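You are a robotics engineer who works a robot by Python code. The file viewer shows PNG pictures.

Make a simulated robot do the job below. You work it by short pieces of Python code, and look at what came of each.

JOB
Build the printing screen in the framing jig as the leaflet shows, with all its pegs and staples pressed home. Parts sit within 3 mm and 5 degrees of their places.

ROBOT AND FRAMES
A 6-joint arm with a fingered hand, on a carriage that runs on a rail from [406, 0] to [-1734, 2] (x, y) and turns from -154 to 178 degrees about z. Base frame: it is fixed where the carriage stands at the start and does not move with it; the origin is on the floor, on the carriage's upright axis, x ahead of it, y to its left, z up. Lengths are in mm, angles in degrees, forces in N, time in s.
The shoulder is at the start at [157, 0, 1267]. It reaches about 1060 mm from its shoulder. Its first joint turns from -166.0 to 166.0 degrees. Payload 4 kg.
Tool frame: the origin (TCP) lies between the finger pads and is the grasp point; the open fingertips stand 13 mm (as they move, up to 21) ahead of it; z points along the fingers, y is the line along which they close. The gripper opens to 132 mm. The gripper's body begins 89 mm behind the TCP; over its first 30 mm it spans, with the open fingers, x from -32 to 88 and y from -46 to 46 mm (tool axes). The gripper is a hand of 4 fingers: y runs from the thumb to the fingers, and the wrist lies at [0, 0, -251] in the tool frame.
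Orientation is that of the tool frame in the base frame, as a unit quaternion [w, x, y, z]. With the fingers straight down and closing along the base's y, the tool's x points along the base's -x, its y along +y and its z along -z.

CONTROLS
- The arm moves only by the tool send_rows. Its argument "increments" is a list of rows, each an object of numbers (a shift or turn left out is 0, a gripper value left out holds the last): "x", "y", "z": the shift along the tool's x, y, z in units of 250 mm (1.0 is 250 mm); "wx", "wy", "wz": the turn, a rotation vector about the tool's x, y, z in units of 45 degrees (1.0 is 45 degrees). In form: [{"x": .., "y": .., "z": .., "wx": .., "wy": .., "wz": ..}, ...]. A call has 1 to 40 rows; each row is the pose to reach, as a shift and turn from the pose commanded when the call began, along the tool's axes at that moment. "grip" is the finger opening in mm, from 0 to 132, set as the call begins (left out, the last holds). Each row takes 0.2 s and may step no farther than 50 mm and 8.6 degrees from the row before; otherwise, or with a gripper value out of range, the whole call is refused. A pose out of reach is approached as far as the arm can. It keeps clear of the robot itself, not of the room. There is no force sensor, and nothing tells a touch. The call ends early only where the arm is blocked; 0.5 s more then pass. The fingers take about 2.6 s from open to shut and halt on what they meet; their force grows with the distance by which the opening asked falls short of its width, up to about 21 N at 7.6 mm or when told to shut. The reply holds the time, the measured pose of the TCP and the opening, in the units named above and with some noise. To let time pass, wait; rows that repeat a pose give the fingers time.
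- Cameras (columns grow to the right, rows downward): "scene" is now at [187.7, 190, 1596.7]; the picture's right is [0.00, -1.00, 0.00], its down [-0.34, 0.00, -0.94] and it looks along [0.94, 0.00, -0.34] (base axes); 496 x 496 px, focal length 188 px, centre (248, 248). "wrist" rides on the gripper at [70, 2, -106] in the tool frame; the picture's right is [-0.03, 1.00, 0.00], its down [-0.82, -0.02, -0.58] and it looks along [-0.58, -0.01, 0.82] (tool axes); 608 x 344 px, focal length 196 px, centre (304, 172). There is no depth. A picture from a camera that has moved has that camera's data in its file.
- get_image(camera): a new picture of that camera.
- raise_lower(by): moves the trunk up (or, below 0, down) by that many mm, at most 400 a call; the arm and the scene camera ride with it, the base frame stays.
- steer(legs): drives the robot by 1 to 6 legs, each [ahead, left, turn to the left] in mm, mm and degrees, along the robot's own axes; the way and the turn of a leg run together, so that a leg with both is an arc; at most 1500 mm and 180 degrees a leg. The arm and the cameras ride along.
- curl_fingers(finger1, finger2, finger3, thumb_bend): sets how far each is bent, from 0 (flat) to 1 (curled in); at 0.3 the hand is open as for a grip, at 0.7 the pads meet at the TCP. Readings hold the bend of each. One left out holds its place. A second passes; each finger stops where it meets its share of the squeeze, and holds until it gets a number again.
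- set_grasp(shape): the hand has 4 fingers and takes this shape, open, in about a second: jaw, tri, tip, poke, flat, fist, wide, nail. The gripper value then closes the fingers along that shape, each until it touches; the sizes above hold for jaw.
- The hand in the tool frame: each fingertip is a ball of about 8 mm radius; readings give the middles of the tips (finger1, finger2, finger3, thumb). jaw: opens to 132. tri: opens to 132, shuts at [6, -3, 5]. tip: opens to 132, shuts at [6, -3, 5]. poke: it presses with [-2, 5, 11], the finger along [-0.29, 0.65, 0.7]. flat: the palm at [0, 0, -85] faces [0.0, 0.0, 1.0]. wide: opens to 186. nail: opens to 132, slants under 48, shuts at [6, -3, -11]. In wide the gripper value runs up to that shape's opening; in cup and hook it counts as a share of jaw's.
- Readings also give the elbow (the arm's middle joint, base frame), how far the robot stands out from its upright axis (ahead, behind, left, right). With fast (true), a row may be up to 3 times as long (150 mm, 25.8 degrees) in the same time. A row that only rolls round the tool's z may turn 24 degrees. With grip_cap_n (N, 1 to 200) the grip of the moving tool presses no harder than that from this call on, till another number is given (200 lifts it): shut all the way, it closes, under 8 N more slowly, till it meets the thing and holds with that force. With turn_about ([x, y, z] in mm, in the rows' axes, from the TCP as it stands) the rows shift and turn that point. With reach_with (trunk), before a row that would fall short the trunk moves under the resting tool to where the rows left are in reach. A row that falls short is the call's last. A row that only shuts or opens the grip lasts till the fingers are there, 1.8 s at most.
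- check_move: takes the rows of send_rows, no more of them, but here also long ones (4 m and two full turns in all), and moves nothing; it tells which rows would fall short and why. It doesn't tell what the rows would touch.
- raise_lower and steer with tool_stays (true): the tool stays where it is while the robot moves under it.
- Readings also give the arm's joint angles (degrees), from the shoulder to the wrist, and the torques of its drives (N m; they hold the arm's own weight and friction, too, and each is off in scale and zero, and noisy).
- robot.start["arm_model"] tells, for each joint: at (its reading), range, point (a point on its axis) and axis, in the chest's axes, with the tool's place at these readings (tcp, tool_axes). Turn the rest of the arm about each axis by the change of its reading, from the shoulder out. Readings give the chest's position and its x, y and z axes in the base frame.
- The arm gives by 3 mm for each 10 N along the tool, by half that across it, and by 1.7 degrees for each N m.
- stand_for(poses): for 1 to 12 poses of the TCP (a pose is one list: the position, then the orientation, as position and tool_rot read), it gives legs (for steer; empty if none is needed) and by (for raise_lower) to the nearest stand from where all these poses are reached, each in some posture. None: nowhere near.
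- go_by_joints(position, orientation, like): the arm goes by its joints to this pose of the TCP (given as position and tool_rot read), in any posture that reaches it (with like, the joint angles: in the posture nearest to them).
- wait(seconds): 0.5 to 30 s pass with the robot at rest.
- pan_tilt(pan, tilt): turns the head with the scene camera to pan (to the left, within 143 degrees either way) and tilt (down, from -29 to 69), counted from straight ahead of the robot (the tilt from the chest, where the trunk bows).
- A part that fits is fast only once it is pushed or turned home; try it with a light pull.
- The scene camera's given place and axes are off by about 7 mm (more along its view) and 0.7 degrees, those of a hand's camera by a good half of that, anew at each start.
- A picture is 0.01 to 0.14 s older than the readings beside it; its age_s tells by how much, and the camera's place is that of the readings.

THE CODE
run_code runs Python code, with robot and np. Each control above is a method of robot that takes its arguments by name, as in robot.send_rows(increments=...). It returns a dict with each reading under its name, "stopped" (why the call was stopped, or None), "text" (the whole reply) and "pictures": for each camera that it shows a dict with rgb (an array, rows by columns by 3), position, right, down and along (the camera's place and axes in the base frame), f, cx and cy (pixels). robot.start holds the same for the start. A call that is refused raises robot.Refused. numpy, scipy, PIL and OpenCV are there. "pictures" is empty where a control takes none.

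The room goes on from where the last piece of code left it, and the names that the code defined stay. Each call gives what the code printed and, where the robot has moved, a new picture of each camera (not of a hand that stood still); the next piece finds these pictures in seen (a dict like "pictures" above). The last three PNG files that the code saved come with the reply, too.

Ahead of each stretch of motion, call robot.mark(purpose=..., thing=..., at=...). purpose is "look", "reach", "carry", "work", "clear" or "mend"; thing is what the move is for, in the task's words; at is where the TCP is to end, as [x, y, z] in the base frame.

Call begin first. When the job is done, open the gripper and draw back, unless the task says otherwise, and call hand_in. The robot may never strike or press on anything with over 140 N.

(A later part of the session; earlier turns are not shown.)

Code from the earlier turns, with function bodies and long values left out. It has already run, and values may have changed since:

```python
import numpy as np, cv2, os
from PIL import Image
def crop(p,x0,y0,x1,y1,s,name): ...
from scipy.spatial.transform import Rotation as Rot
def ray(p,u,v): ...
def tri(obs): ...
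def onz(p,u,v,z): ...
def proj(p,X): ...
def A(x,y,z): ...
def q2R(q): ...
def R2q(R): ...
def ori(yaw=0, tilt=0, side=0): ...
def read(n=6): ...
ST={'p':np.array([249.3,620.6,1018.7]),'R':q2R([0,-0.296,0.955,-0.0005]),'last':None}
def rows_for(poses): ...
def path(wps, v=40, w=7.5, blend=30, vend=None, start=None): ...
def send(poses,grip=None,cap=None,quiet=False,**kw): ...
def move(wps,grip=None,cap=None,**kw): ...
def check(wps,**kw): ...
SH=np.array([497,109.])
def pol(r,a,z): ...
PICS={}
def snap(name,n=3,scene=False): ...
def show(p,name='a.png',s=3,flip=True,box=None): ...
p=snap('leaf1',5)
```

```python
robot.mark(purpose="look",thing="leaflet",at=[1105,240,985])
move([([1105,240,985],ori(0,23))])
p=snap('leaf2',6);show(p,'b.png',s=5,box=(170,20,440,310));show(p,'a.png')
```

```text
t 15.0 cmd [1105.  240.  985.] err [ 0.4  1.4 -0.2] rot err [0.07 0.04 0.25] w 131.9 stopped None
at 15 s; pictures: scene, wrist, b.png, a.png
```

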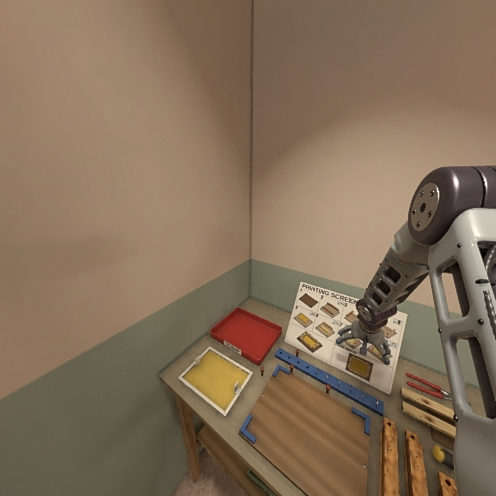

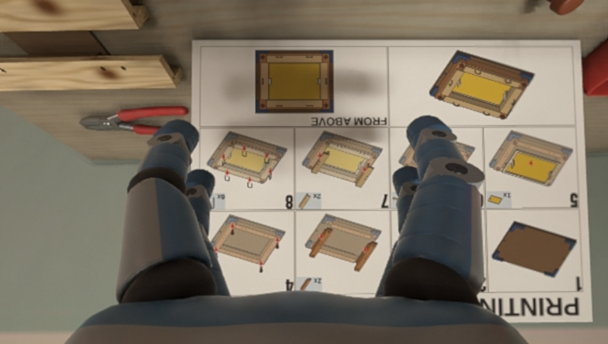

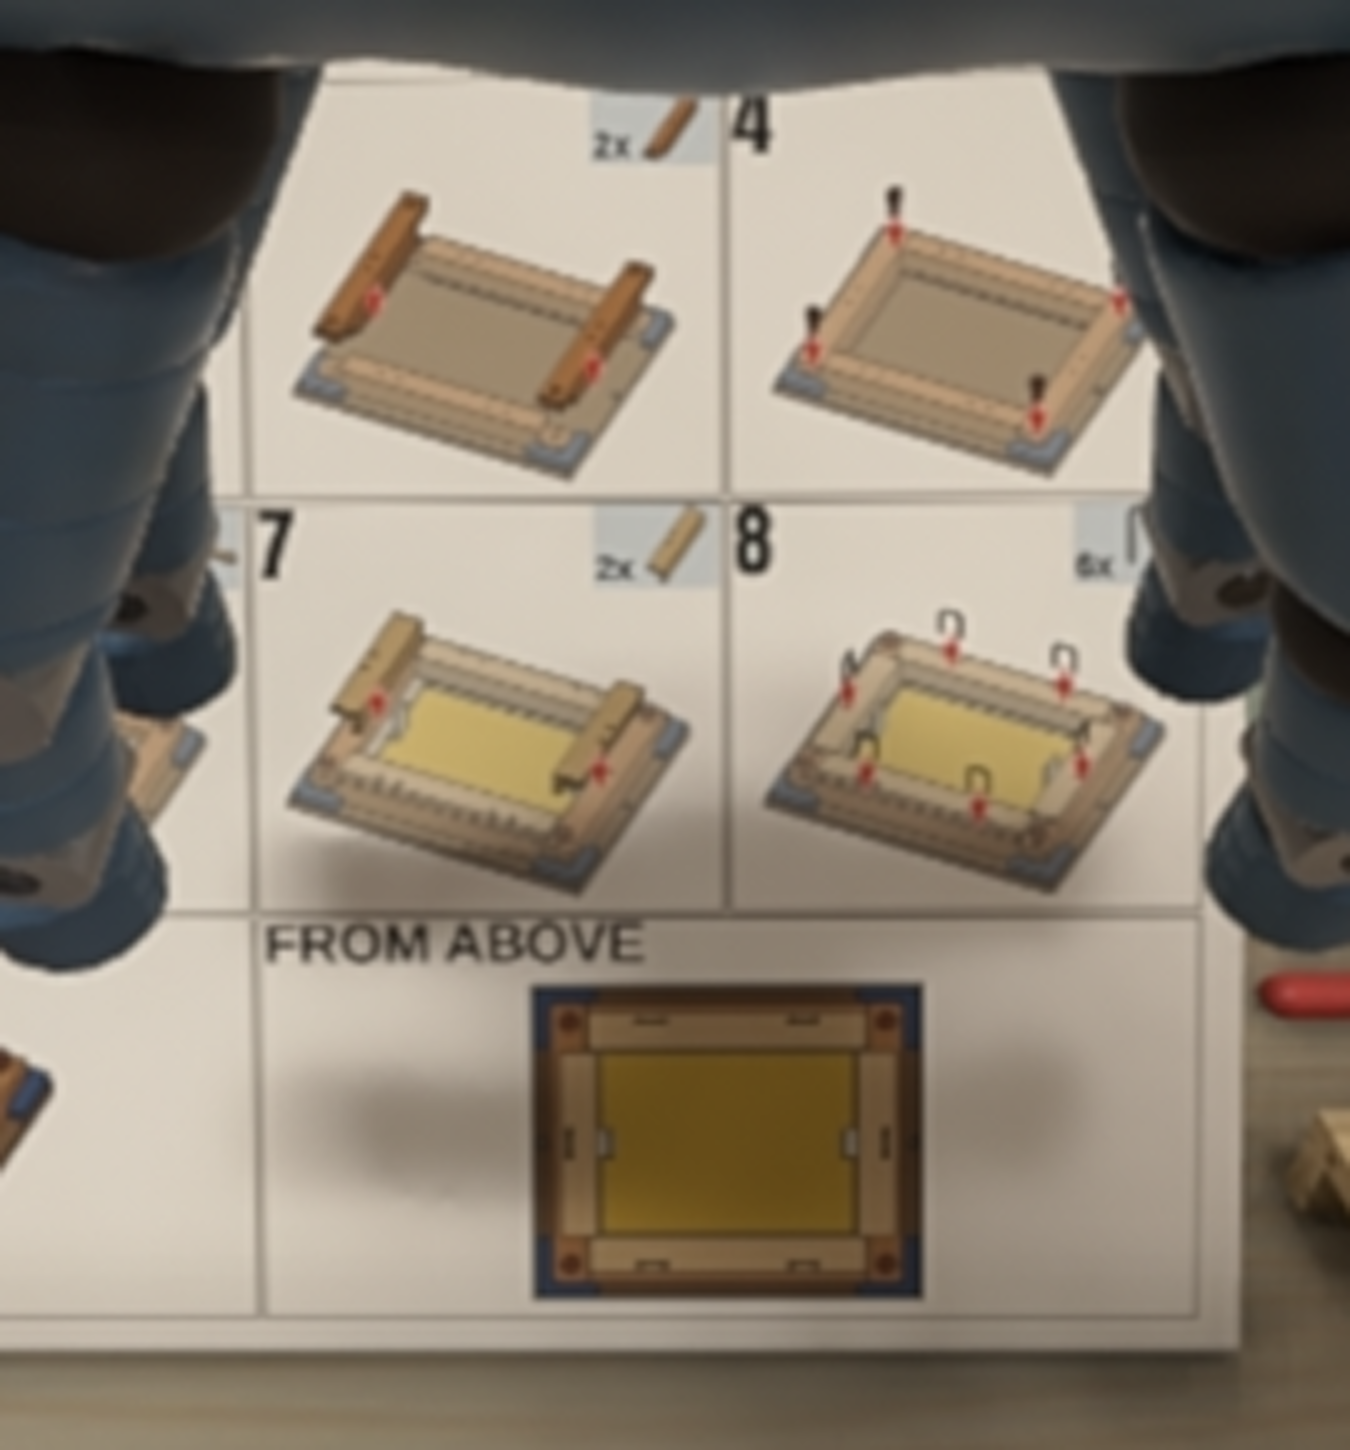

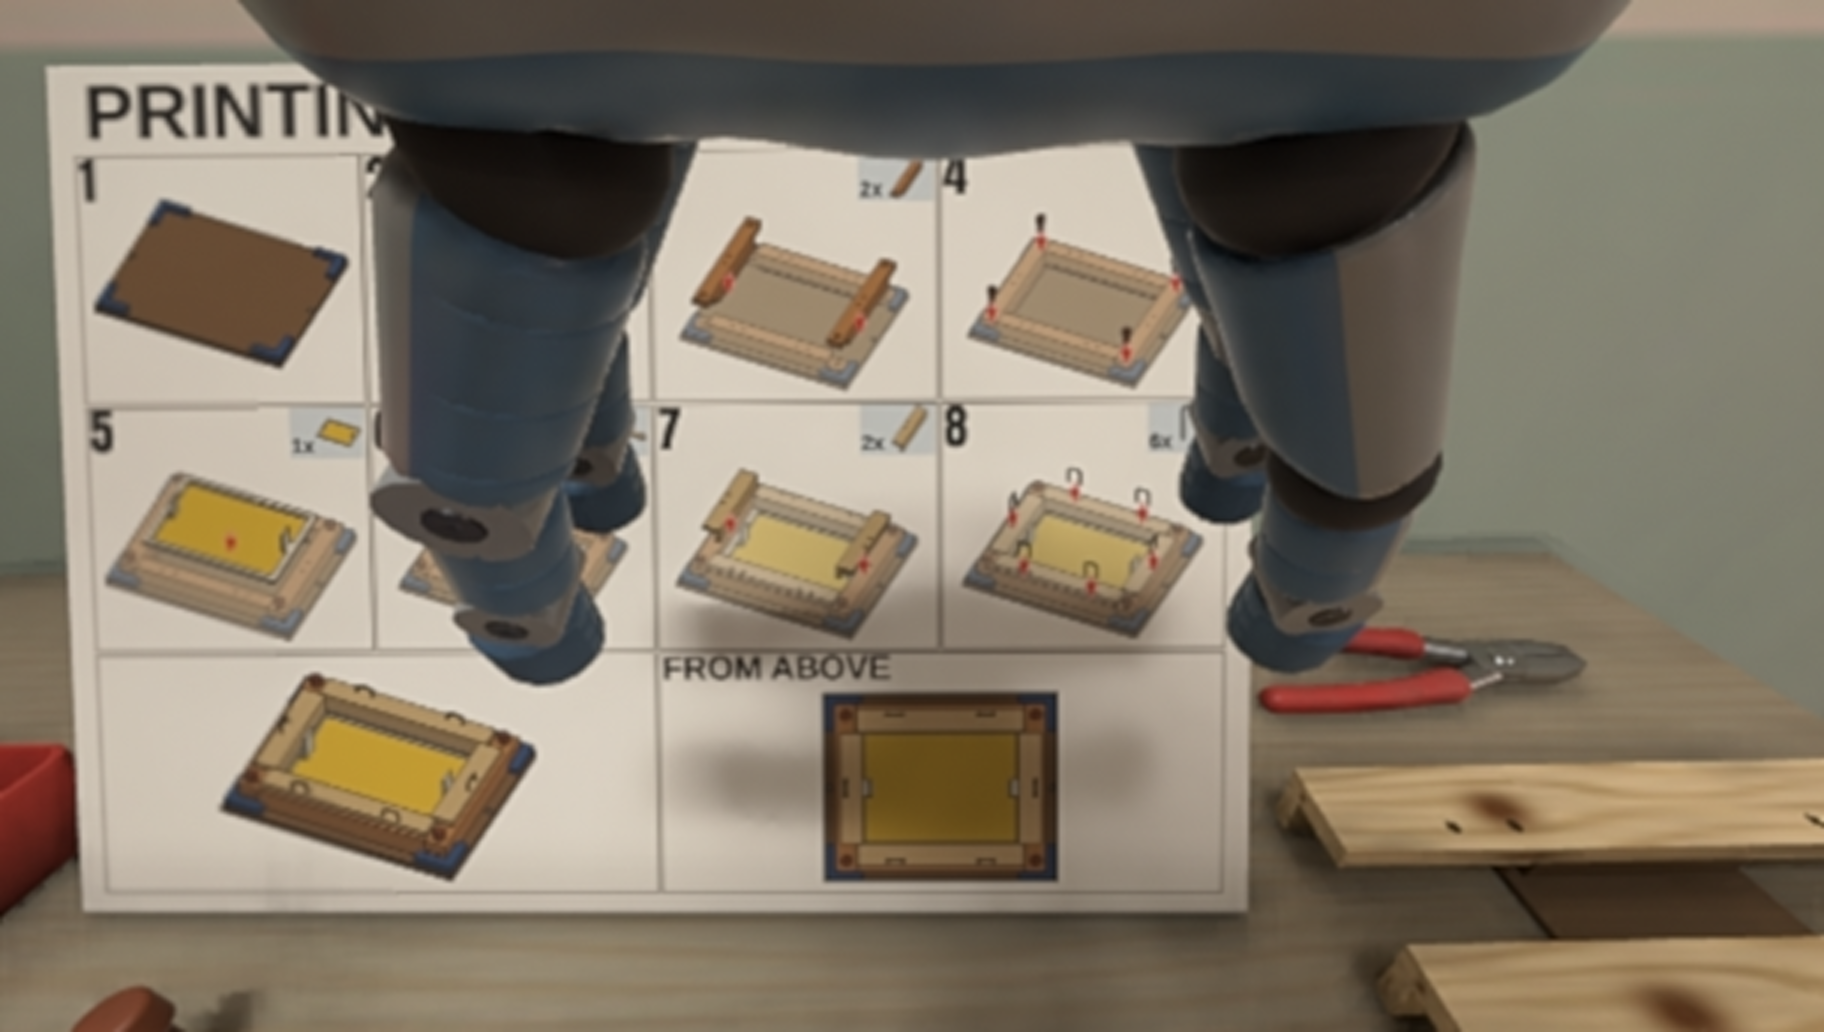

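```python
def chk(p,R,via=([850,300,930],ori(0))):
    t=robot.check_move(increments=rows_for([via,(np.array(p)+[0,0,60],R),(p,R)]))['text'].split('\n')[0]
    return t
for n,p,ys in [('nearR',[715,210,860],[0,90,-90,180]),('nearL',[715,490,860],[0,90,-90,180]),('nearmid',[715,350,840],[90,-90]),('farmid',[930,350,840],[90,-90]),('sstrip',[770,-157,835],[0,180]),('lstrip',[1121,-24,835],[90,-90]),('mesh',[770,720,835],[0,90,-90]),('peg',[1057,469,850],[0,90,-90])]:
    for y in ys: print(n,y,chk(p,ori(y)))
print(ST['last']['text'])
```

```text
nearR 0 would fall short: row 2, 3 (row 2: joint 3 at its end (1 is at the shoulder); short by 64.0 mm and 0.0 degrees; the last pose is in reach with the trunk moved by 50.0 mm; with reach_with the robot looks for a place from which the rows are in reach)
nearR 90 would fall short: row 2, 3 (row 2: joint 3 at its end (1 is at the shoulder); short by 69.0 mm and 38.0 degrees; the last pose is in reach with the trunk moved by 50.0 mm; with reach_with the robot looks for a place from which the rows are in reach)
nearR -90 would fall short: row 2, 3 (row 2: the arm can't take that pose from this posture; short by 92.0 mm and 51.0 degrees; the last pose is in reach with the trunk moved by 50.0 mm; with reach_with the robot looks for a place from which the rows are in reach)
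nearR 180 would fall short: row 2, 3 (row 2: the arm can't take that pose from this posture; short by 126.0 mm and 140.0 degrees; the last pose is in reach with the trunk moved by 50.0 mm; with reach_with the robot looks for a place from which the rows are in reach)
nearL 0 every row is in reach
nearL 90 every row is in reach
nearL -90 every row is in reach
nearL 180 would fall short: row 2, 3 (row 2: joint 6 at its end (1 is at the shoulder); short by 39.0 mm and 31.0 degrees; another posture of the arm reaches the last pose; with reach_with the robot looks for a place from which the rows are in reach)
nearmid 90 every row is in reach
nearmid -90 would fall short: row 2, 3 (row 2: joint 6 at its end (1 is at the shoulder); short by 10.0 mm and 6.0 degrees; another posture of the arm reaches the last pose; with reach_with the robot looks for a place from which the rows are in reach)
farmid 90 every row is in reach
farmid -90 every row is in reach
sstrip 0 every row is in reach
sstrip 180 every row is in reach
lstrip 90 would fall short: row 2, 3 (row 2: joint 6 at its end (1 is at the shoulder); short by 60.0 mm and 13.0 degrees; another posture of the arm reaches the last pose; with reach_with the robot looks for a place from which the rows are in reach)
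lstrip -90 every row is in reach
mesh 0 every row is in reach
mesh 90 every row is in reach
mesh -90 every row is in reach
peg 0 every row is in reach
peg 90 every row is in reach
peg -90 every row is in reach
clock: 15.0
position: [1105.4, 241.4, 984.8]
tool_rot: [0.199, -0.002, 0.98, 0.001]
gripper_width: 131.9
shape: jaw
bend: [0.3, 0.3, 0.3, 0.3]
fingertips: [[18.4, 73.0, 4.7], [-17.5, 73.9, 4.6], [-18.5, -73.9, 5.3], [17.9, -73.6, 4.5]]
joint angles: [20.1, 40.9, 0.0, 109.9, -39.2, 8.7, -38.0]
joint torques: [-1.76, -33.87, 0.69, -8.51, -0.29, -0.08, 0.17]
elbow: [795.0, 186.4, 1524.7]
joints allow a turn about the tool's z of: [210.0, -140.0]
trunk travel left (down, up): [-544.0, 84.0]
robot x, y, heading: [337.3, 0.3, 34.4]
stands out: [840.0, 1970.0, 1413.0, 321.0]
chest position: [497.0, 109.0, 1230.1]
chest axes: [[0.824, 0.5666, 0.0], [-0.5666, 0.824, -0.0001], [-0.0001, 0.0001, 1.0]]
head pan, tilt: [0.0, 20.1]
at 15 s; pictures: scene, wrist
```

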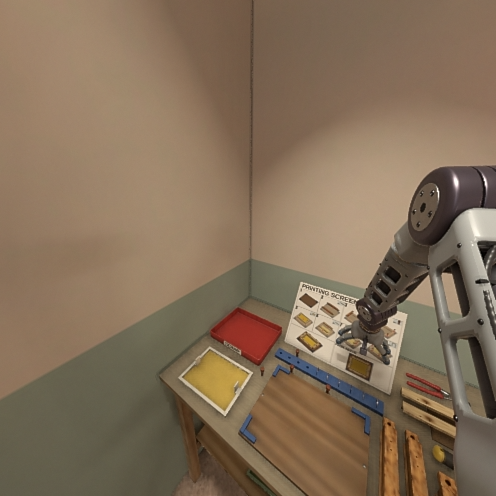

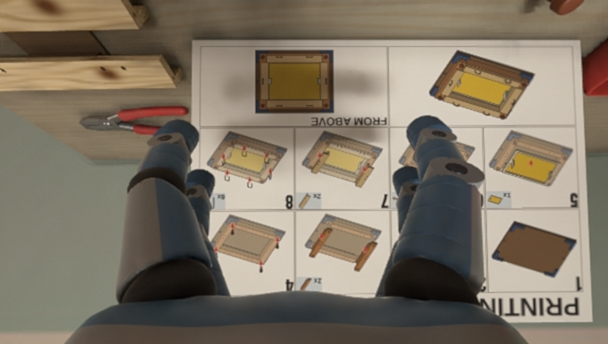

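```python
robot.mark(purpose="reach",thing="long frame bar (stand for the work)",at=[945,241,985])
r=robot.steer(legs=[[-132,90.4,0]]);print(r['text'])
r=robot.raise_lower(by=-150,tool_stays=True);print(r['text'])
r=robot.pan_tilt(pan=-34,tilt=48);print(r['text'])
ST['last']=r;ST['p']=np.array(r['position']);ST['R']=q2R(r['tool_rot'])
p=snap('rack1');show(p,'a.png')
s=snap('s3',5,scene=True);show(s,'b.png',s=4,flip=False,box=(80,120,440,380))
```

```text
clock: 16.6
position: [947.5, 238.8, 983.2]
tool_rot: [0.199, -0.001, 0.98, 0.0]
gripper_width: 131.9
shape: jaw
bend: [0.3, 0.3, 0.3, 0.3]
fingertips: [[18.4, 73.0, 4.7], [-17.5, 73.9, 4.6], [-18.5, -73.9, 5.3], [17.9, -73.6, 4.5]]
joint angles: [20.1, 41.0, 0.0, 109.7, -39.1, 8.9, -38.0]
joint torques: [-1.75, -33.62, 0.63, -8.17, -0.15, -0.11, 0.08]
elbow: [635.9, 187.0, 1523.9]
trunk travel left (down, up): [-544.0, 84.0]
robot x, y, heading: [177.6, 0.9, 34.5]
stands out: [840.0, 1840.0, 1321.0, 367.0]
chest position: [338.7, 109.7, 1230.8]
chest axes: [[0.8246, 0.5657, 0.0], [-0.5657, 0.8246, 0.0], [0.0, 0.0, 1.0]]
head pan, tilt: [0.0, 20.1]
clock: 19.5
position: [946.3, 239.3, 982.8]
tool_rot: [0.199, -0.001, 0.98, 0.0]
gripper_width: 131.9
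shape: jaw
bend: [0.3, 0.3, 0.3, 0.3]
fingertips: [[18.4, 73.0, 4.7], [-17.5, 73.9, 4.6], [-18.5, -73.9, 5.3], [17.9, -73.6, 4.5]]
joint angles: [24.2, 17.4, 0.0, 121.6, -12.5, 18.8, -68.7]
joint torques: [-1.84, -22.94, 0.45, -10.5, -0.27, -0.38, 0.17]
elbow: [575.3, 191.0, 1473.3]
trunk travel left (down, up): [-394.0, 234.0]
robot x, y, heading: [179.0, -0.2, 34.1]
stands out: [840.0, 1839.0, 1321.0, 367.0]
chest position: [413.5, 160.1, 1079.6]
chest axes: [[0.8246, 0.5657, 0.0001], [-0.5657, 0.8246, 0.0], [0.0, 0.0, 1.0]]
head pan, tilt: [0.0, 20.1]
clock: 20.9
position: [946.3, 239.3, 982.9]
tool_rot: [0.199, -0.001, 0.98, 0.0]
gripper_width: 131.9
shape: jaw
bend: [0.3, 0.3, 0.3, 0.3]
fingertips: [[18.4, 73.0, 4.7], [-17.5, 73.9, 4.6], [-18.5, -73.9, 5.3], [17.9, -73.6, 4.5]]
joint angles: [24.2, 17.3, 0.0, 121.6, -12.5, 18.8, -68.7]
joint torques: [-1.43, -23.44, 0.65, -10.23, -0.29, -0.3, 0.16]
elbow: [575.3, 191.0, 1473.3]
trunk travel left (down, up): [-394.0, 234.0]
robot x, y, heading: [179.0, -0.2, 34.1]
stands out: [840.0, 1839.0, 1321.0, 367.0]
chest position: [413.5, 160.1, 1079.6]
chest axes: [[0.8246, 0.5657, 0.0], [-0.5657, 0.8246, 0.0], [0.0, 0.0, 1.0]]
head pan, tilt: [-33.9, 48.0]
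at 21 s; pictures: scene, wrist, a.png, b.png
```

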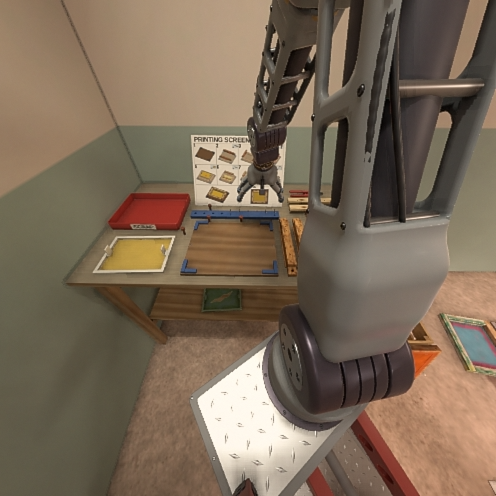

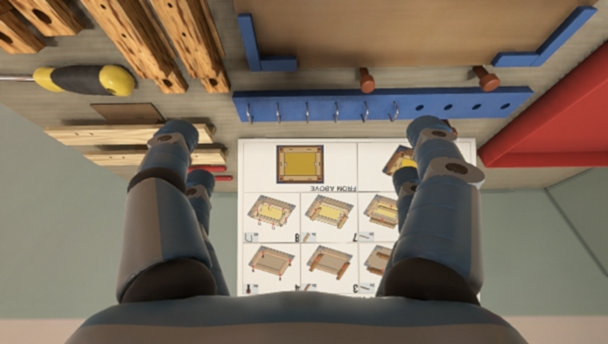

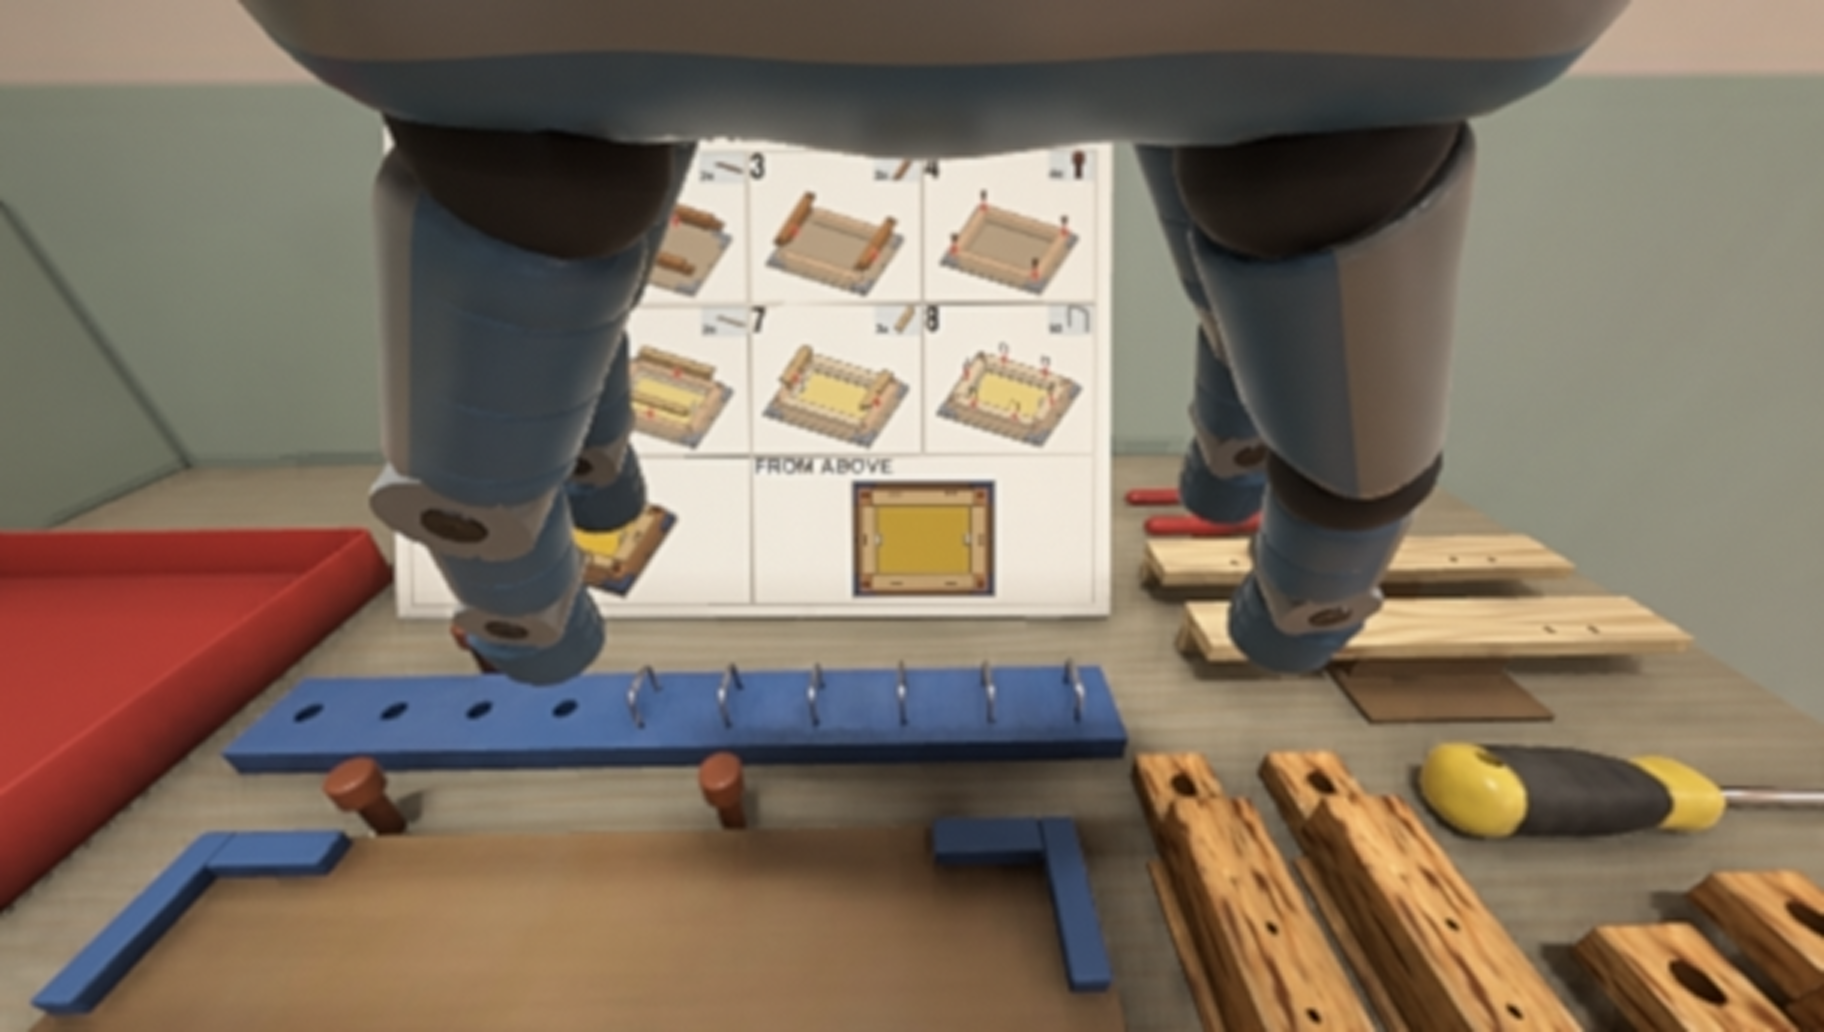

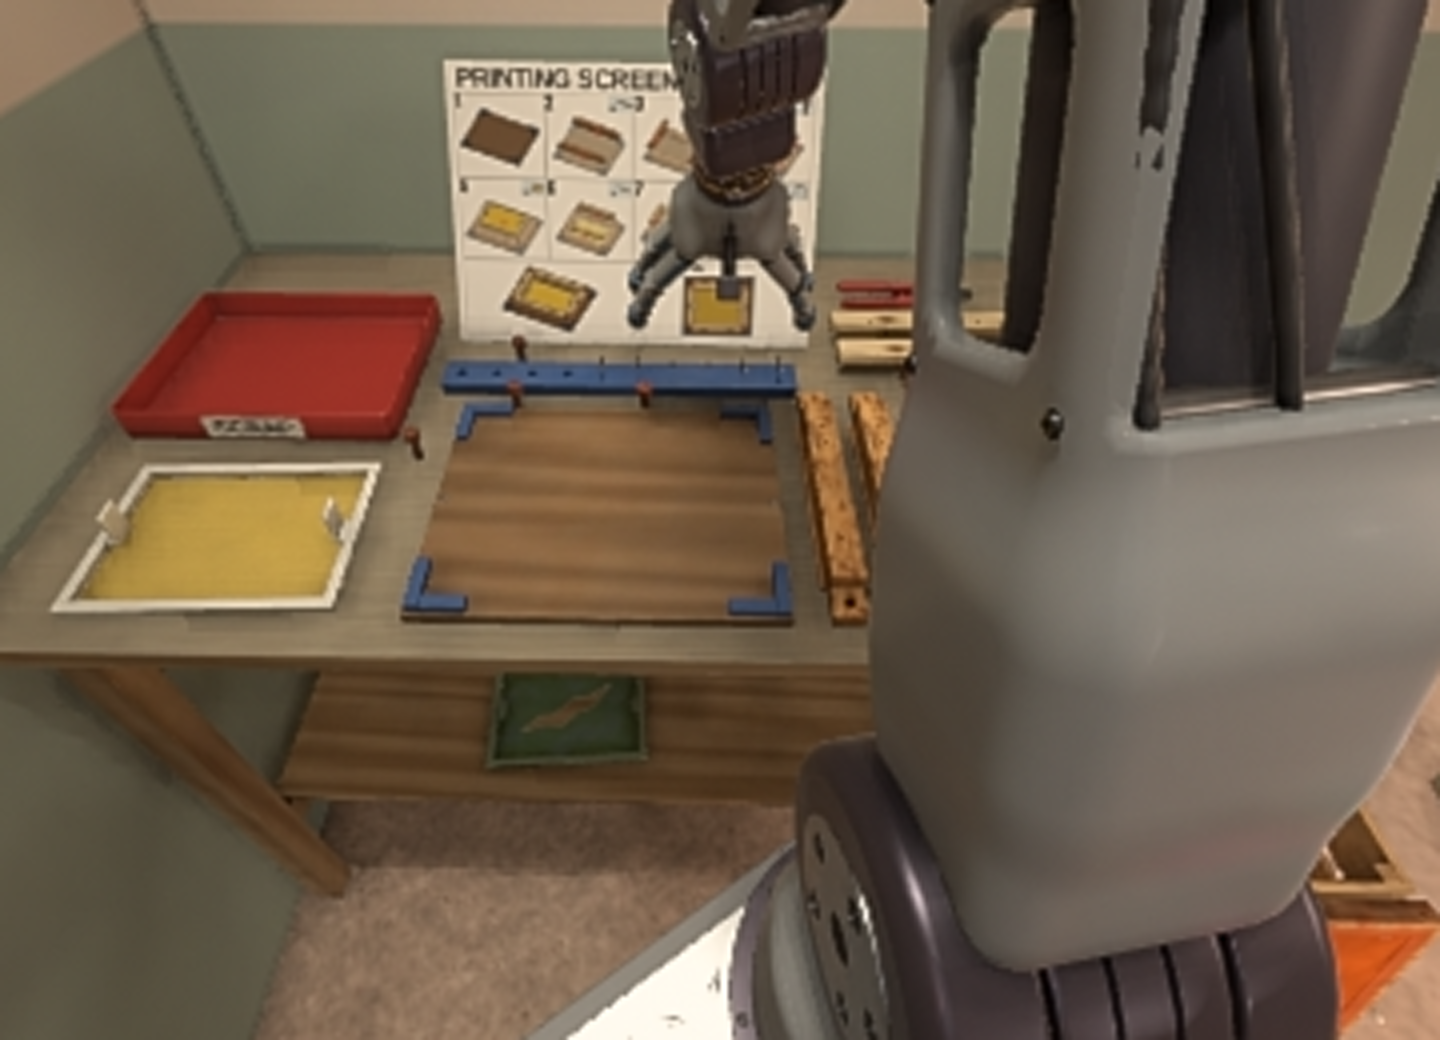

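```python
robot.mark(purpose="reach",thing="long frame bar",at=[810,70,935])
move([([900,100,950],ori(0,0))])
p=snap('bars1');show(p,'a.png')
move([([810,70,935],ori(0,-22))])
p=snap('bars2');show(p,'b.png')
print(ST['last']['joint angles'])
```

```text
t 22.6 cmd [900. 100. 950.] err [0.3 1.2 1. ] rot err [ 0.23 -0.11  0.11] w 131.9 stopped None
t 24.2 cmd [810.  70. 935.] err [ 0.   0.9 -0.1] rot err [ 0.09 -0.1  -0.13] w 131.9 stopped None
[44.9, 27.7, 0.0, 113.6, -4.4, 60.4, -97.5]
at 24 s; pictures: scene, wrist, a.png, b.png
```

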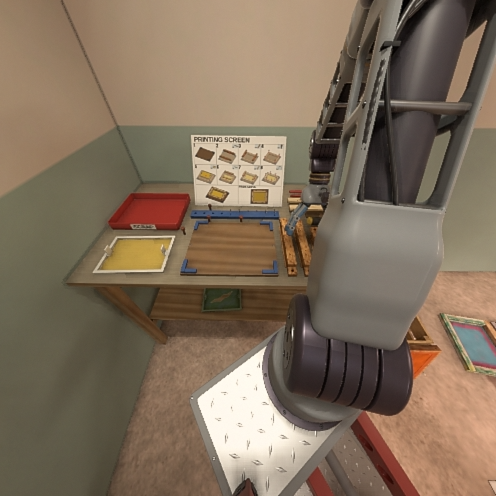

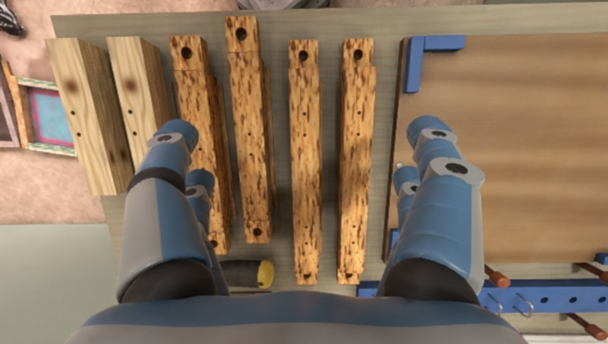

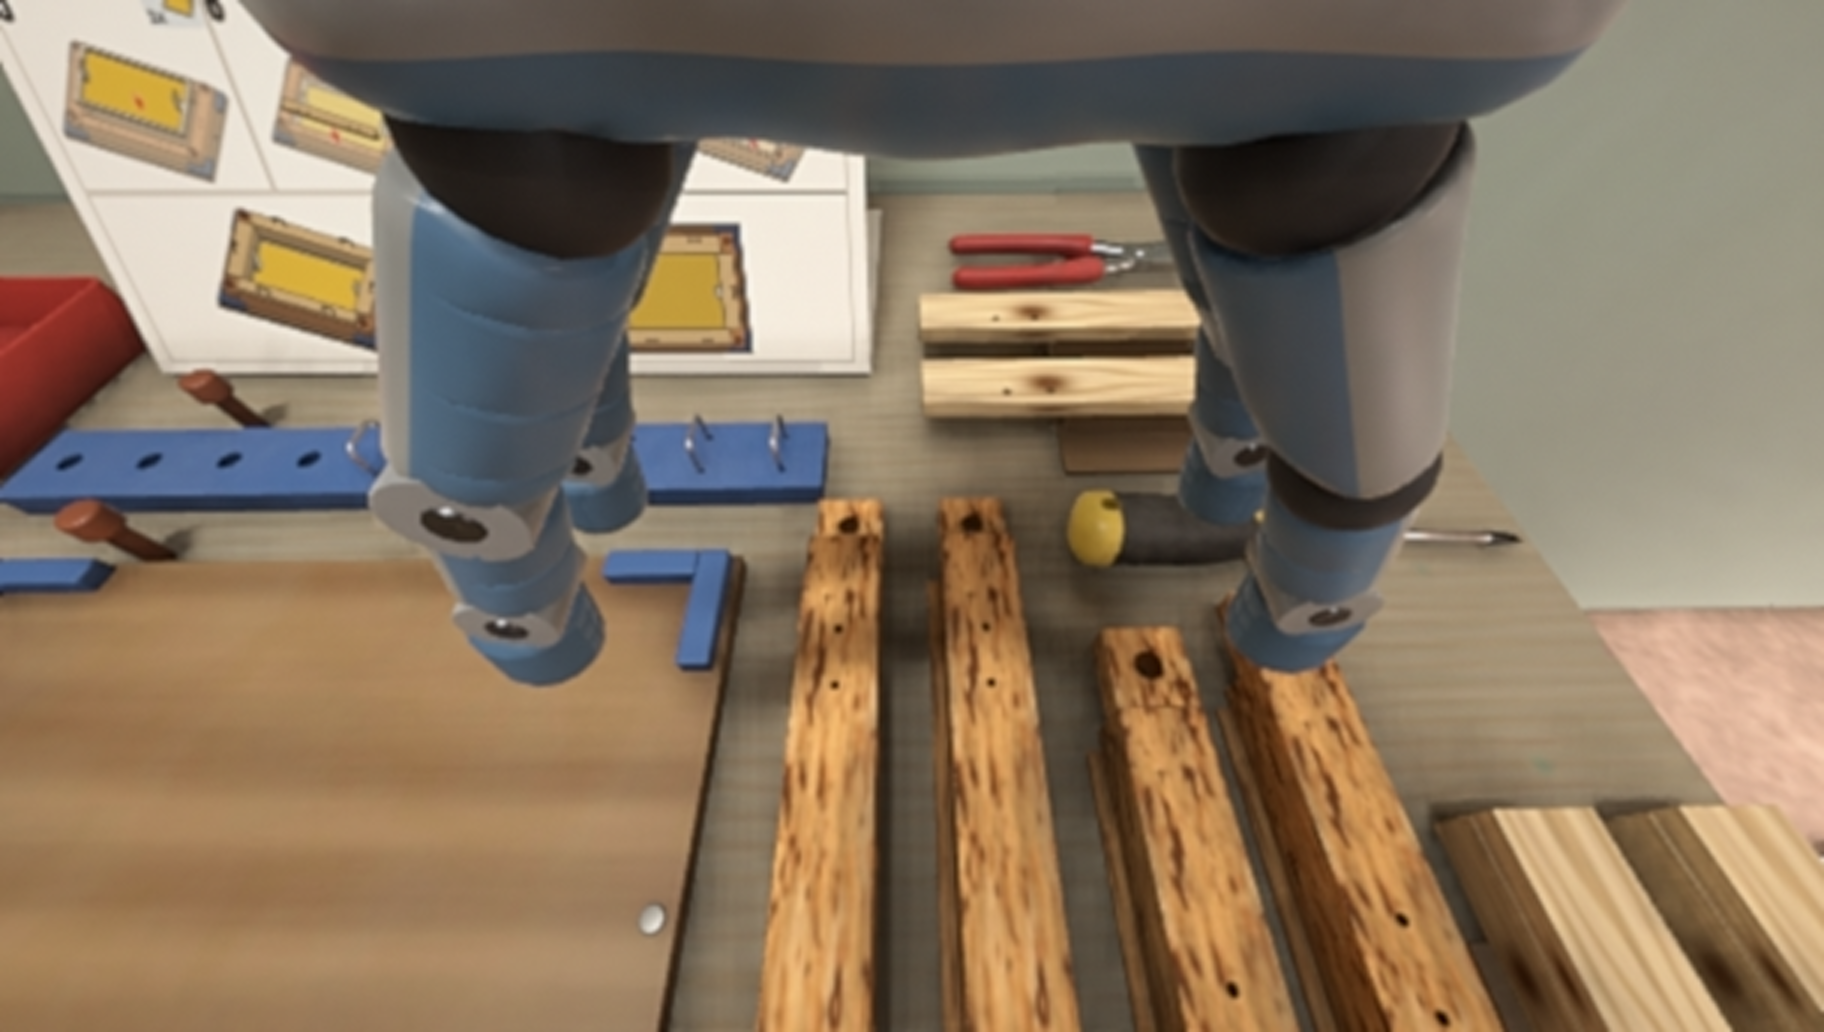

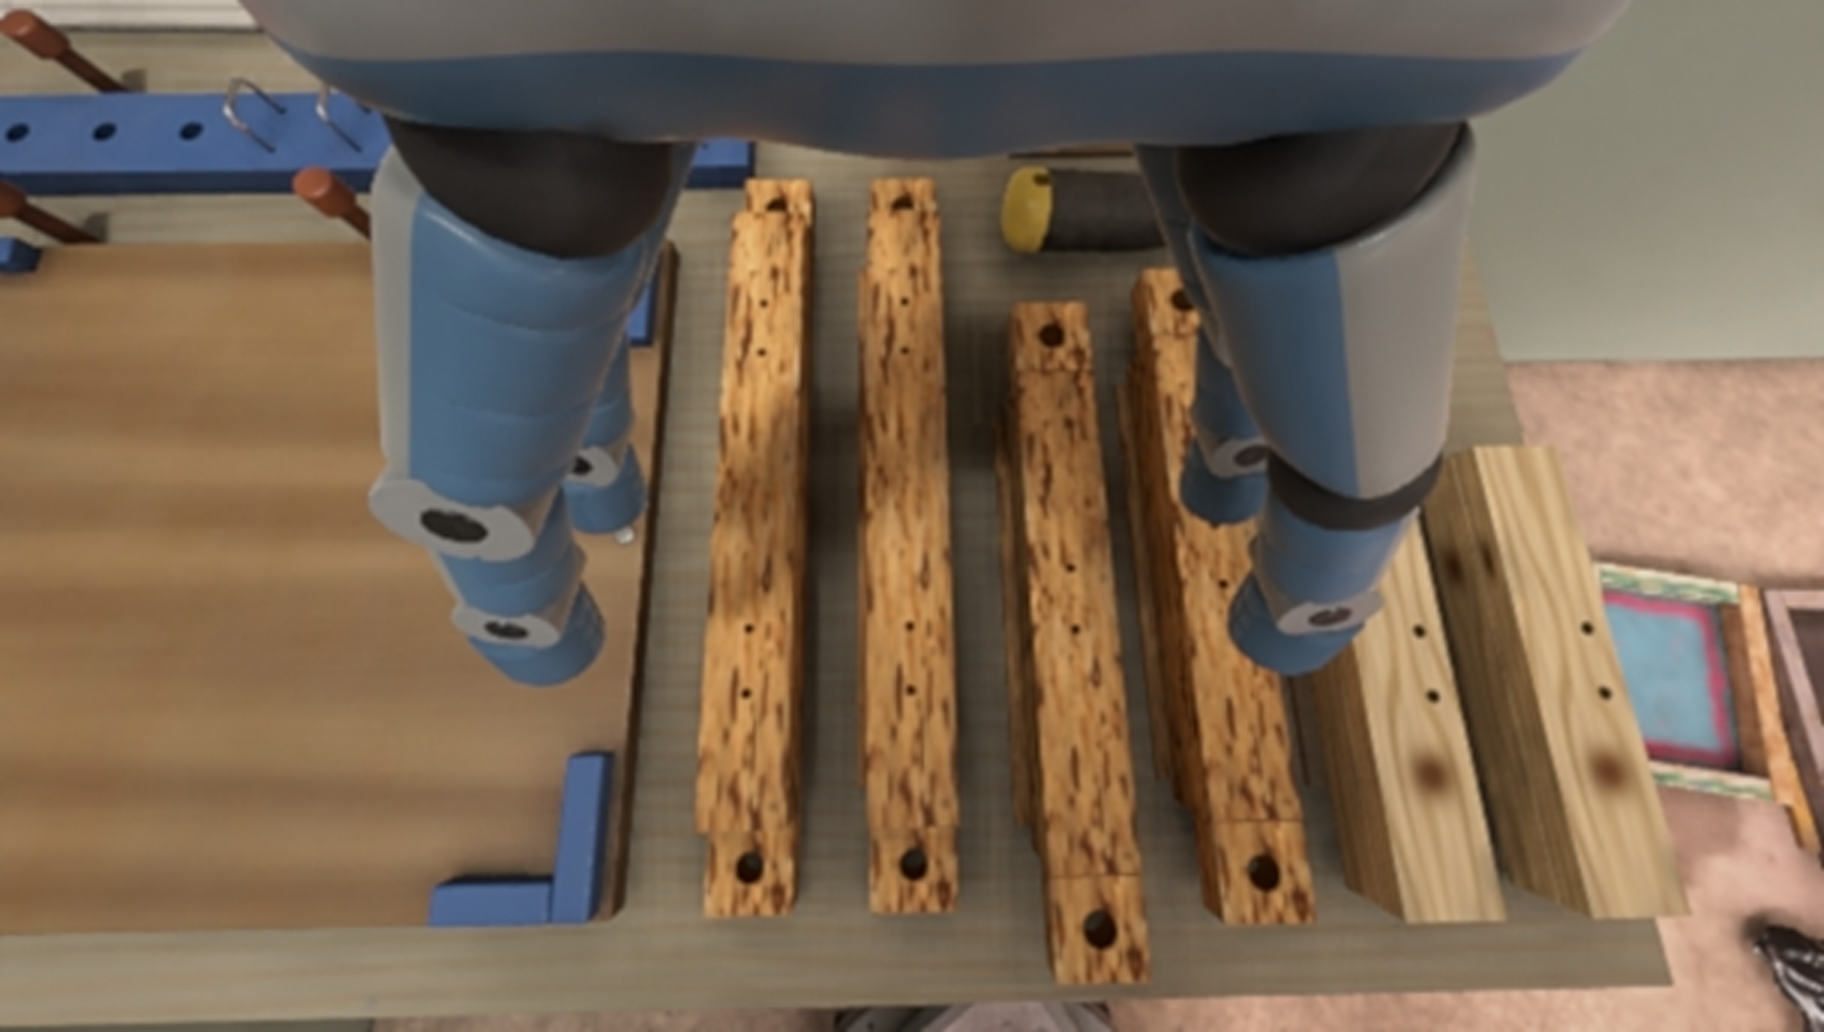

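```python
from scipy.optimize import least_squares
# nominal mount from a picture and its reading
def nominal(p):
    Rc=np.stack([p['right'],p['down'],p['along']],1)
    return p['mR'].inv().apply(p['position']-p['mp']),Rot.from_matrix(p['mR'].inv().as_matrix()@Rc)
ns=[nominal(PICS[k]) for k in ['mesh1','peg1','leaf1','leaf2','rack1','bars1','bars2']]
for a,b in ns: print(a.round(2),np.degrees(b.as_rotvec()).round(2))
T0=np.mean([a for a,b in ns],0);RC0=Rot.concatenate([b for a,b in ns]).mean()
def D(X,Y,flip=True,s=3): return ((1824-X)/s,(1032-Y)/s) if flip else (X/s,Y/s)
def blob(p,uv,r=3.0,dark=True):
    g=cv2.cvtColor(p['rgb'],cv2.COLOR_RGB2GRAY).astype(float) 
    g=p['rgb'].astype(float).max(2)
    u,v=uv
    for it in range(4):
        x0,y0=max(int(u-r-2),0),max(int(v-r-2),0);w=g[y0:int(v+r+3),x0:int(u+r+3)]
        yy,xx=np.mgrid[:w.shape[0],:w.shape[1]];xx=xx+x0+.5;yy=yy+y0+.5
        d=np.hypot(xx-u,yy-v);ring=np.median(w[(d>r)&(d<r+2)])
        k=(ring-w) if dark else (w-ring);k=k*(d<=r);k=np.clip(k-0.35*k.max(),0,0.45*k.max())
        u,v=(k*xx).sum()/k.sum(),(k*yy).sum()/k.sum()
    return (u,v)
OBS={}
def add(name,pts,flip=True):
    o=OBS.setdefault(name,{})
    for k,t in pts.items():
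        uv=D(t[0],t[1],flip)
        if len(t)>2: 
            uv2=blob(PICS[name],uv,abs(t[2]),t[2]>0)
            if np.hypot(uv2[0]-uv[0],uv2[1]-uv[1])>1: print('moved',name,k,np.round(np.subtract(uv2,uv),1))
            uv=uv2
        o[k]=uv
add('peg1',dict(h1=(976,570,4),h2=(1046,569,4),h3=(1116,568,4),h4=(1185,567,4),scL=(1087,1011),lBL=(937,491),lBR=(1563,490),mFR=(874,855),mFL=(266,888)))
add('mesh1',dict(h1=(706,744,3),h2=(654,745,3),mNR=(663,332),mNL=(1167,305),mFL=(1113,590),mFR=(743,605),scR=(72,555),lBL=(750,788),lBR=(268,788)),flip=False)
add('rack1',dict(h1=(308,712,6),h2=(394,711,6),h3=(479,709,6),h4=(565,708,6),b1F=(1184,783,6),b2F=(1320,780,6),b1a=(1272,928,3),b1b=(1314,1016,3),b2a=(1451,924,3),b2b=(1514,1011,3),b3F=(1698,980,12),lBL=(398,617),lBR=(1111,614)))
add('bars1',dict(h1=(68,461,6),h2=(149,460,6),h3=(229,459,6),h4=(308,459,5),b1F=(848,524,5),b2F=(971,522,5),b1a=(838,628,2.5),b1b=(834,685,2.5),b2a=(985,626,2.5),b2b=(991,682,2.5),b3F=(1148,664,6),b3a=(1232,989,3.5),b4a=(1402,919,3.5),b4b=(1441,1017,3.5),scR=(652,918),lBL=(162,372),lBR=(870,374)))
add('bars2',dict(h1=(17,131,5),h2=(104,131,5),h3=(190,130,5),b1a=(764,302,2),b1b=(761,352,2),b1c=(749,628,2.5),b1d=(746,693,2.5),b1N=(749,867),b2a=(904,301,2),b2b=(905,350,2),b2c=(909,626,2.5),b2d=(910,690,2.5),b2N=(913,864),b3F=(1051,334,5),b3a=(1070,567,2.5),b3b=(1075,629,2.5),b3N=(1100,929),b4a=(1223,583,2.5),b4N=(1264,873)))
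print(PICS['leaf1']['rgb'].shape)
OBS['leaf1']=dict(lBL=(377.5,59.3),lBR=(38.5,59.5))
OBS['leaf2']=dict(lBL=D(83,911),lBR=D(1247,912))
CAL=np.zeros(8)
def tool_pose(p):
    Rc=Rot.from_matrix(np.stack([p['right'],p['down'],p['along']],1));R=Rc*RC0.inv()
    return p['position']-R.apply(T0),R
def cam(p,cal=None,dp=None):
    cal=CAL if cal is None else cal
    dp=p.get('dp',np.zeros(6)) if dp is None else dp
    if 'tp' not in p: p['tp'],p['tR']=tool_pose(p)
    R=Rot.from_rotvec(np.radians(dp[3:]))*p['tR'];t=p['tp']+dp[:3]
    return t+R.apply(T0+cal[:3]),(R*RC0*Rot.from_rotvec(np.radians(cal[3:6]))).as_matrix(),196.4*(1+cal[6]/100),cal[7]/100
def pj(c,X):
    o,M,f,k=c;x=(np.array(X,float)-o)@M;n=x[...,:2]/x[...,2:];n=n*(1+k*(n**2).sum(-1,keepdims=True))
    return n*f+[304,172]
def ry(c,uv):
    o,M,f,k=c;n0=(np.array(uv,float)-[304,172])/f;n=n0
    for i in range(6): n=n0/(1+k*(n@n))
    d=M@[n[0],n[1],1];return o,d/np.linalg.norm(d)
def oz(p,uv,z):
    o,d=ry(cam(p),uv);return o+d*(z-o[2])/d[2]
def tr(obs):
    A=np.zeros((3,3));b=np.zeros(3)
    for p,uv in obs:
        o,d=ry(cam(p),uv);M=np.eye(3)-np.outer(d,d);A+=M;b+=M@o
    X=np.linalg.solve(A,b);return X,[round(float(np.linalg.norm(pj(cam(p),X)-uv)),2) for p,uv in obs]
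PT={}
def BA(extra=None,sf=(1,1),verbose=True,sp=0.35,sr=0.1):
    global CAL
    views=list(OBS);names=sorted({k for v in views for k in OBS[v] if sum(k in OBS[w] for w in views)>1})
    X0=np.array([tr([(PICS[v],OBS[v][k]) for v in views if k in OBS[v]])[0] for k in names])
    idx={v:[(names.index(k),OBS[v][k]) for k in OBS[v] if k in names] for v in views}
    nv=len(views)
    def res(x):
        cal=x[:8];dp=x[8:8+6*nv].reshape(-1,6);X=x[8+6*nv:].reshape(-1,3)
        out=[cal/np.array([3,3,3,.4,.4,.4,sf[0],sf[1]]),(dp/np.array([sp]*3+[sr]*3)).ravel()]
        for i,v in enumerate(views):
            if idx[v]: out.append(((pj(cam(PICS[v],cal,dp[i]),X[[a for a,b in idx[v]]])-np.array([b for a,b in idx[v]]))/0.25).ravel())
        if extra: out.append(np.array(extra(dict(zip(names,X)),cal)))
        return np.concatenate(out)
    s=least_squares(res,np.r_[CAL,np.zeros(6*nv),X0.ravel()],loss='soft_l1',f_scale=2)
    CAL=s.x[:8];cov=np.linalg.inv(s.jac.T@s.jac);sd=np.sqrt(np.diag(cov))
    for i,v in enumerate(views): PICS[v]['dp']=s.x[8+6*i:14+6*i]
    X=s.x[8+6*nv:].reshape(-1,3);PT.update(dict(zip(names,X)))
    print('cal',CAL.round(2),'sd',sd[:8].round(2),'rms',np.sqrt(np.mean(s.fun**2)).round(2))
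    if verbose:
        for v in views: print(v,PICS[v]['dp'].round(2))
        for k in names: print(k,PT[k].round(1),[round(float(np.linalg.norm(pj(cam(PICS[v]),PT[k])-OBS[v][k])),1) for v in views if k in OBS[v]])
BA()
```

```text
[  69.39    3.17 -107.09] [-27.19 -28.13  88.31]
[  69.83    3.42 -106.88] [-27.23 -28.09  88.19]
[  67.86    1.58 -106.18] [-27.13 -28.15  88.35]
[  69.77    1.54 -105.25] [-27.3  -28.3   88.44]
[  68.07    2.58 -106.7 ] [-27.26 -28.26  88.36]
[  69.39    0.66 -106.24] [-27.29 -28.15  88.34]
[  68.47    1.74 -106.23] [-27.37 -28.08  88.22]
moved rack1 b2F [-0.5 -1.1]
(344, 608, 3)
cal [15.76  1.84  1.51 -0.17  0.11 -0.48  2.31 -0.12] sd [3.32 3.2  1.63 0.23 0.12 0.11 0.67 0.13] rms 4.52
peg1 [ 0.1  -0.09 -0.21  0.1   0.02 -0.01]
mesh1 [ 0.05 -0.02 -0.1   0.04  0.07  0.05]
rack1 [-1.59  0.21  0.33  0.16  0.14  0.06]
bars1 [ 1.11  3.09 -0.58 -0.39 -0.05 -0.39]
bars2 [-0.37 -2.56  0.64  1.25 -0.15  1.7 ]
leaf1 [-0.02 -0.07  0.28 -0.09 -0.   -0.08]
leaf2 [ 0.25 -0.02 -0.3  -0.08 -0.06 -0.08]
b1F [975.7 131.  824.7] [0.1, 0.1]
b1a [915.2 132.5 842.7] [0.2, 0.8, 1.5]
b1b [893.4 132.5 842.8] [0.2, 0.5, 1.5]
b2F [976.5  73.6 823.6] [0.0, 0.0]
b2a [915.9  75.4 841.5] [0.2, 0.4, 0.3]
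b2b [893.8  75.2 841.2] [0.0, 0.1, 0.0]
b3F [899.9  15.3 840.2] [0.2, 0.3, 1.4]
b3a [804.2  13.8 836.3] [0.7, 2.6]
b4a [818.9 -65.5 801.8] [1.0, 10.6]
h1 [1023.7  524.9  821.7] [0.1, 0.1, 0.1, 0.3, 0.5]
h2 [1023.8  484.7  821.5] [0.1, 0.3, 0.2, 0.4, 2.4]
h3 [1023.7  444.8  821.6] [0.0, 0.1, 0.6, 5.6]
h4 [1023.   404.8  822.4] [0.1, 0.4, 0.3]
lBL [1103.3  543.7  811.3] [0.1, 0.1, 0.2, 0.1, 0.1, 0.1]
lBR [1093.7  123.8  813.6] [0.3, 0.2, 0.1, 0.5, 0.1, 0.1]
mFL [868.  817.7 818.7] [0.1, 0.2]
mFR [876.7 579.4 818.9] [0.2, 0.3]
scR [825.3 187.8 825.3] [0.4, 0.2]
at 24 s; pictures: none, as the robot has not moved
```

```python
o=OBS['bars2'];o['h4'],o['h3'],o['h2']=o['h3'],o['h2'],o.pop('h1');o['b4b']=o.pop('b4a')
OBS['rack1'].pop('b2F')
for k in PICS: PICS[k].pop('dp',None)
CAL=np.zeros(8)
# use both noisy readings of each pose
def fuse(p):
    t,R=tool_pose(p);p['tp']=(t+p['mp'])/2;p['tR']=Rot.concatenate([R,p['mR']]).mean()
T0=np.array([69.5,2,-106.2])
for k in OBS: fuse(PICS[k])
BA()
```

```text
cal [ 1.33 -0.16 -2.62 -0.02  0.29 -0.37  0.13  0.01] sd [1.5  3.   0.97 0.2  0.09 0.08 0.41 0.1 ] rms 0.36
peg1 [ 0.05  0.04 -0.19  0.08  0.02  0.04]
mesh1 [ 0.02 -0.05  0.02  0.01 -0.   -0.  ]
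rack1 [-0.16  0.34  0.    0.16  0.03  0.03]
bars1 [ 0.02 -0.2  -0.   -0.06 -0.03  0.03]
bars2 [ 0.02 -0.04  0.08  0.01 -0.01 -0.01]
leaf1 [ 0.05 -0.11  0.36 -0.13 -0.02 -0.07]
leaf2 [-0.01  0.04 -0.24 -0.05  0.    0.01]
b1F [985.4 128.7 832.8] [0.0, 0.0]
b1a [926.4 128.9 848.2] [0.0, 0.1, 0.0]
b1b [904.3 129.  848.3] [0.1, 0.1, 0.1]
b2a [926.6  71.6 847.6] [0.1, 0.1, 0.0]
b2b [904.4  71.7 847.8] [0.0, 0.0, 0.1]
b3F [910.3  12.3 847.6] [0.1, 0.1, 0.2]
b3a [815.7  13.5 850.3] [0.0, 0.0]
b4b [808.6 -41.6 849.8] [0.0, 0.1]
h1 [1030.4  523.8  833.6] [0.1, 0.1, 0.1, 0.1]
h2 [1030.4  483.7  833.7] [0.1, 0.1, 0.0, 0.0, 0.0]
h3 [1030.4  443.9  833.6] [0.0, 0.0, 0.0, 0.1]
h4 [1030.4  404.   833.5] [0.0, 0.1, 0.1, 0.0]
lBL [1108.7  542.6  824.5] [0.1, 0.1, 0.1, 0.1, 0.1, 0.1]
lBR [1101.5  122.3  823.5] [0.2, 0.0, 0.2, 0.3, 0.2, 0.1]
mFL [877.7 816.2 828.9] [0.1, 0.1]
mFR [886.1 577.8 828.5] [0.1, 0.2]
scR [835.2 185.  831.8] [0.1, 0.1]
at 24 s; pictures: none, as the robot has not moved
```

```python
def ortho(p,z,xr,yr,s=4,grid=10,gain=1.0):
    xs=np.arange(xr[1]*s,xr[0]*s,-1)/s-0.5/s;ys=np.arange(yr[1]*s,yr[0]*s,-1)/s-0.5/s
    X=np.stack(np.broadcast_arrays(xs[:,None],ys[None,:],np.full((1,1),float(z))),-1)
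    uv=(pj(cam(p),X)-0.5).astype(np.float32)
    im=cv2.remap(p['rgb'],uv[...,0],uv[...,1],cv2.INTER_CUBIC)
    im=np.clip(im*float(gain),0,255).astype(np.uint8)
    if grid:
        ov=im.copy()
        for x in range(int(np.ceil(xr[0]/grid))*grid,int(xr[1])+1,grid):
            r=int(round((xr[1]-x)*s));cv2.line(ov,(0,r),(im.shape[1],r),(0,255,255),1)
        for y in range(int(np.ceil(yr[0]/grid))*grid,int(yr[1])+1,grid):
            c=int(round((yr[1]-y)*s));cv2.line(ov,(c,0),(c,im.shape[0]),(0,255,255),1)
        im=cv2.addWeighted(im,0.75,ov,0.25,0)
        st=grid*(1 if grid*s>=40 else 2)
        for x in range(int(np.ceil(xr[0]/st))*st,int(xr[1])+1,st): cv2.putText(im,str(x),(0,int((xr[1]-x)*s)+4),0,0.4,(255,255,255),1)
        for y in range(int(np.ceil(yr[0]/st))*st,int(yr[1])+1,st): cv2.putText(im,str(y),(int((yr[1]-y)*s)-12,10),0,0.4,(255,255,255),1)
    return im
def sv(ims,name='a.png',cols=None):
    if not isinstance(ims,list): ims=[ims]
    cols=cols or len(ims);h=max(i.shape[0] for i in ims)+4;w=max(i.shape[1] for i in ims)+4
    out=np.zeros((h*((len(ims)+cols-1)//cols),w*cols,3),np.uint8)
    for k,i in enumerate(ims): out[h*(k//cols):h*(k//cols)+i.shape[0],w*(k%cols):w*(k%cols)+i.shape[1]]=i
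    Image.fromarray(out).save(name)
P=PICS
print(tr([(P['rack1'],D(1044,851)),(P['bars1'],D(694,577)),(P['peg1'],D(1677,672))]))
print(tr([(P['rack1'],D(1110,985)),(P['bars1'],D(711,665)),(P['bars2'],D(651,343))]))
print(tr([(P['rack1'],D(933,820)),(P['bars1'],D(607,551)),(P['peg1'],D(1578,650))]))
sv([ortho(P['rack1'],838,(895,985),(165,255),6),ortho(P['bars1'],838,(895,985),(165,255),6),ortho(P['bars2'],838,(685,775),(165,255),6),
    ortho(P['rack1'],838,(895,985),(445,535),6),ortho(P['peg1'],838,(895,985),(445,535),6),ortho(P['mesh1'],838,(685,775),(445,535),6)],cols=3)
sv(ortho(P['bars2'],848,(680,1010),(-180,190),4),'b.png')
```

```text
(array([956.89515421, 193.44789445, 838.02336814]), [0.51, 0.46, 0.34])
(array([917.72535151, 180.18483672, 834.2509983 ]), [0.23, 0.49, 0.38])
(array([968.72138907, 233.32333779, 840.07999882]), [0.29, 0.22, 0.15])
at 24 s; pictures: a.png, b.png
```

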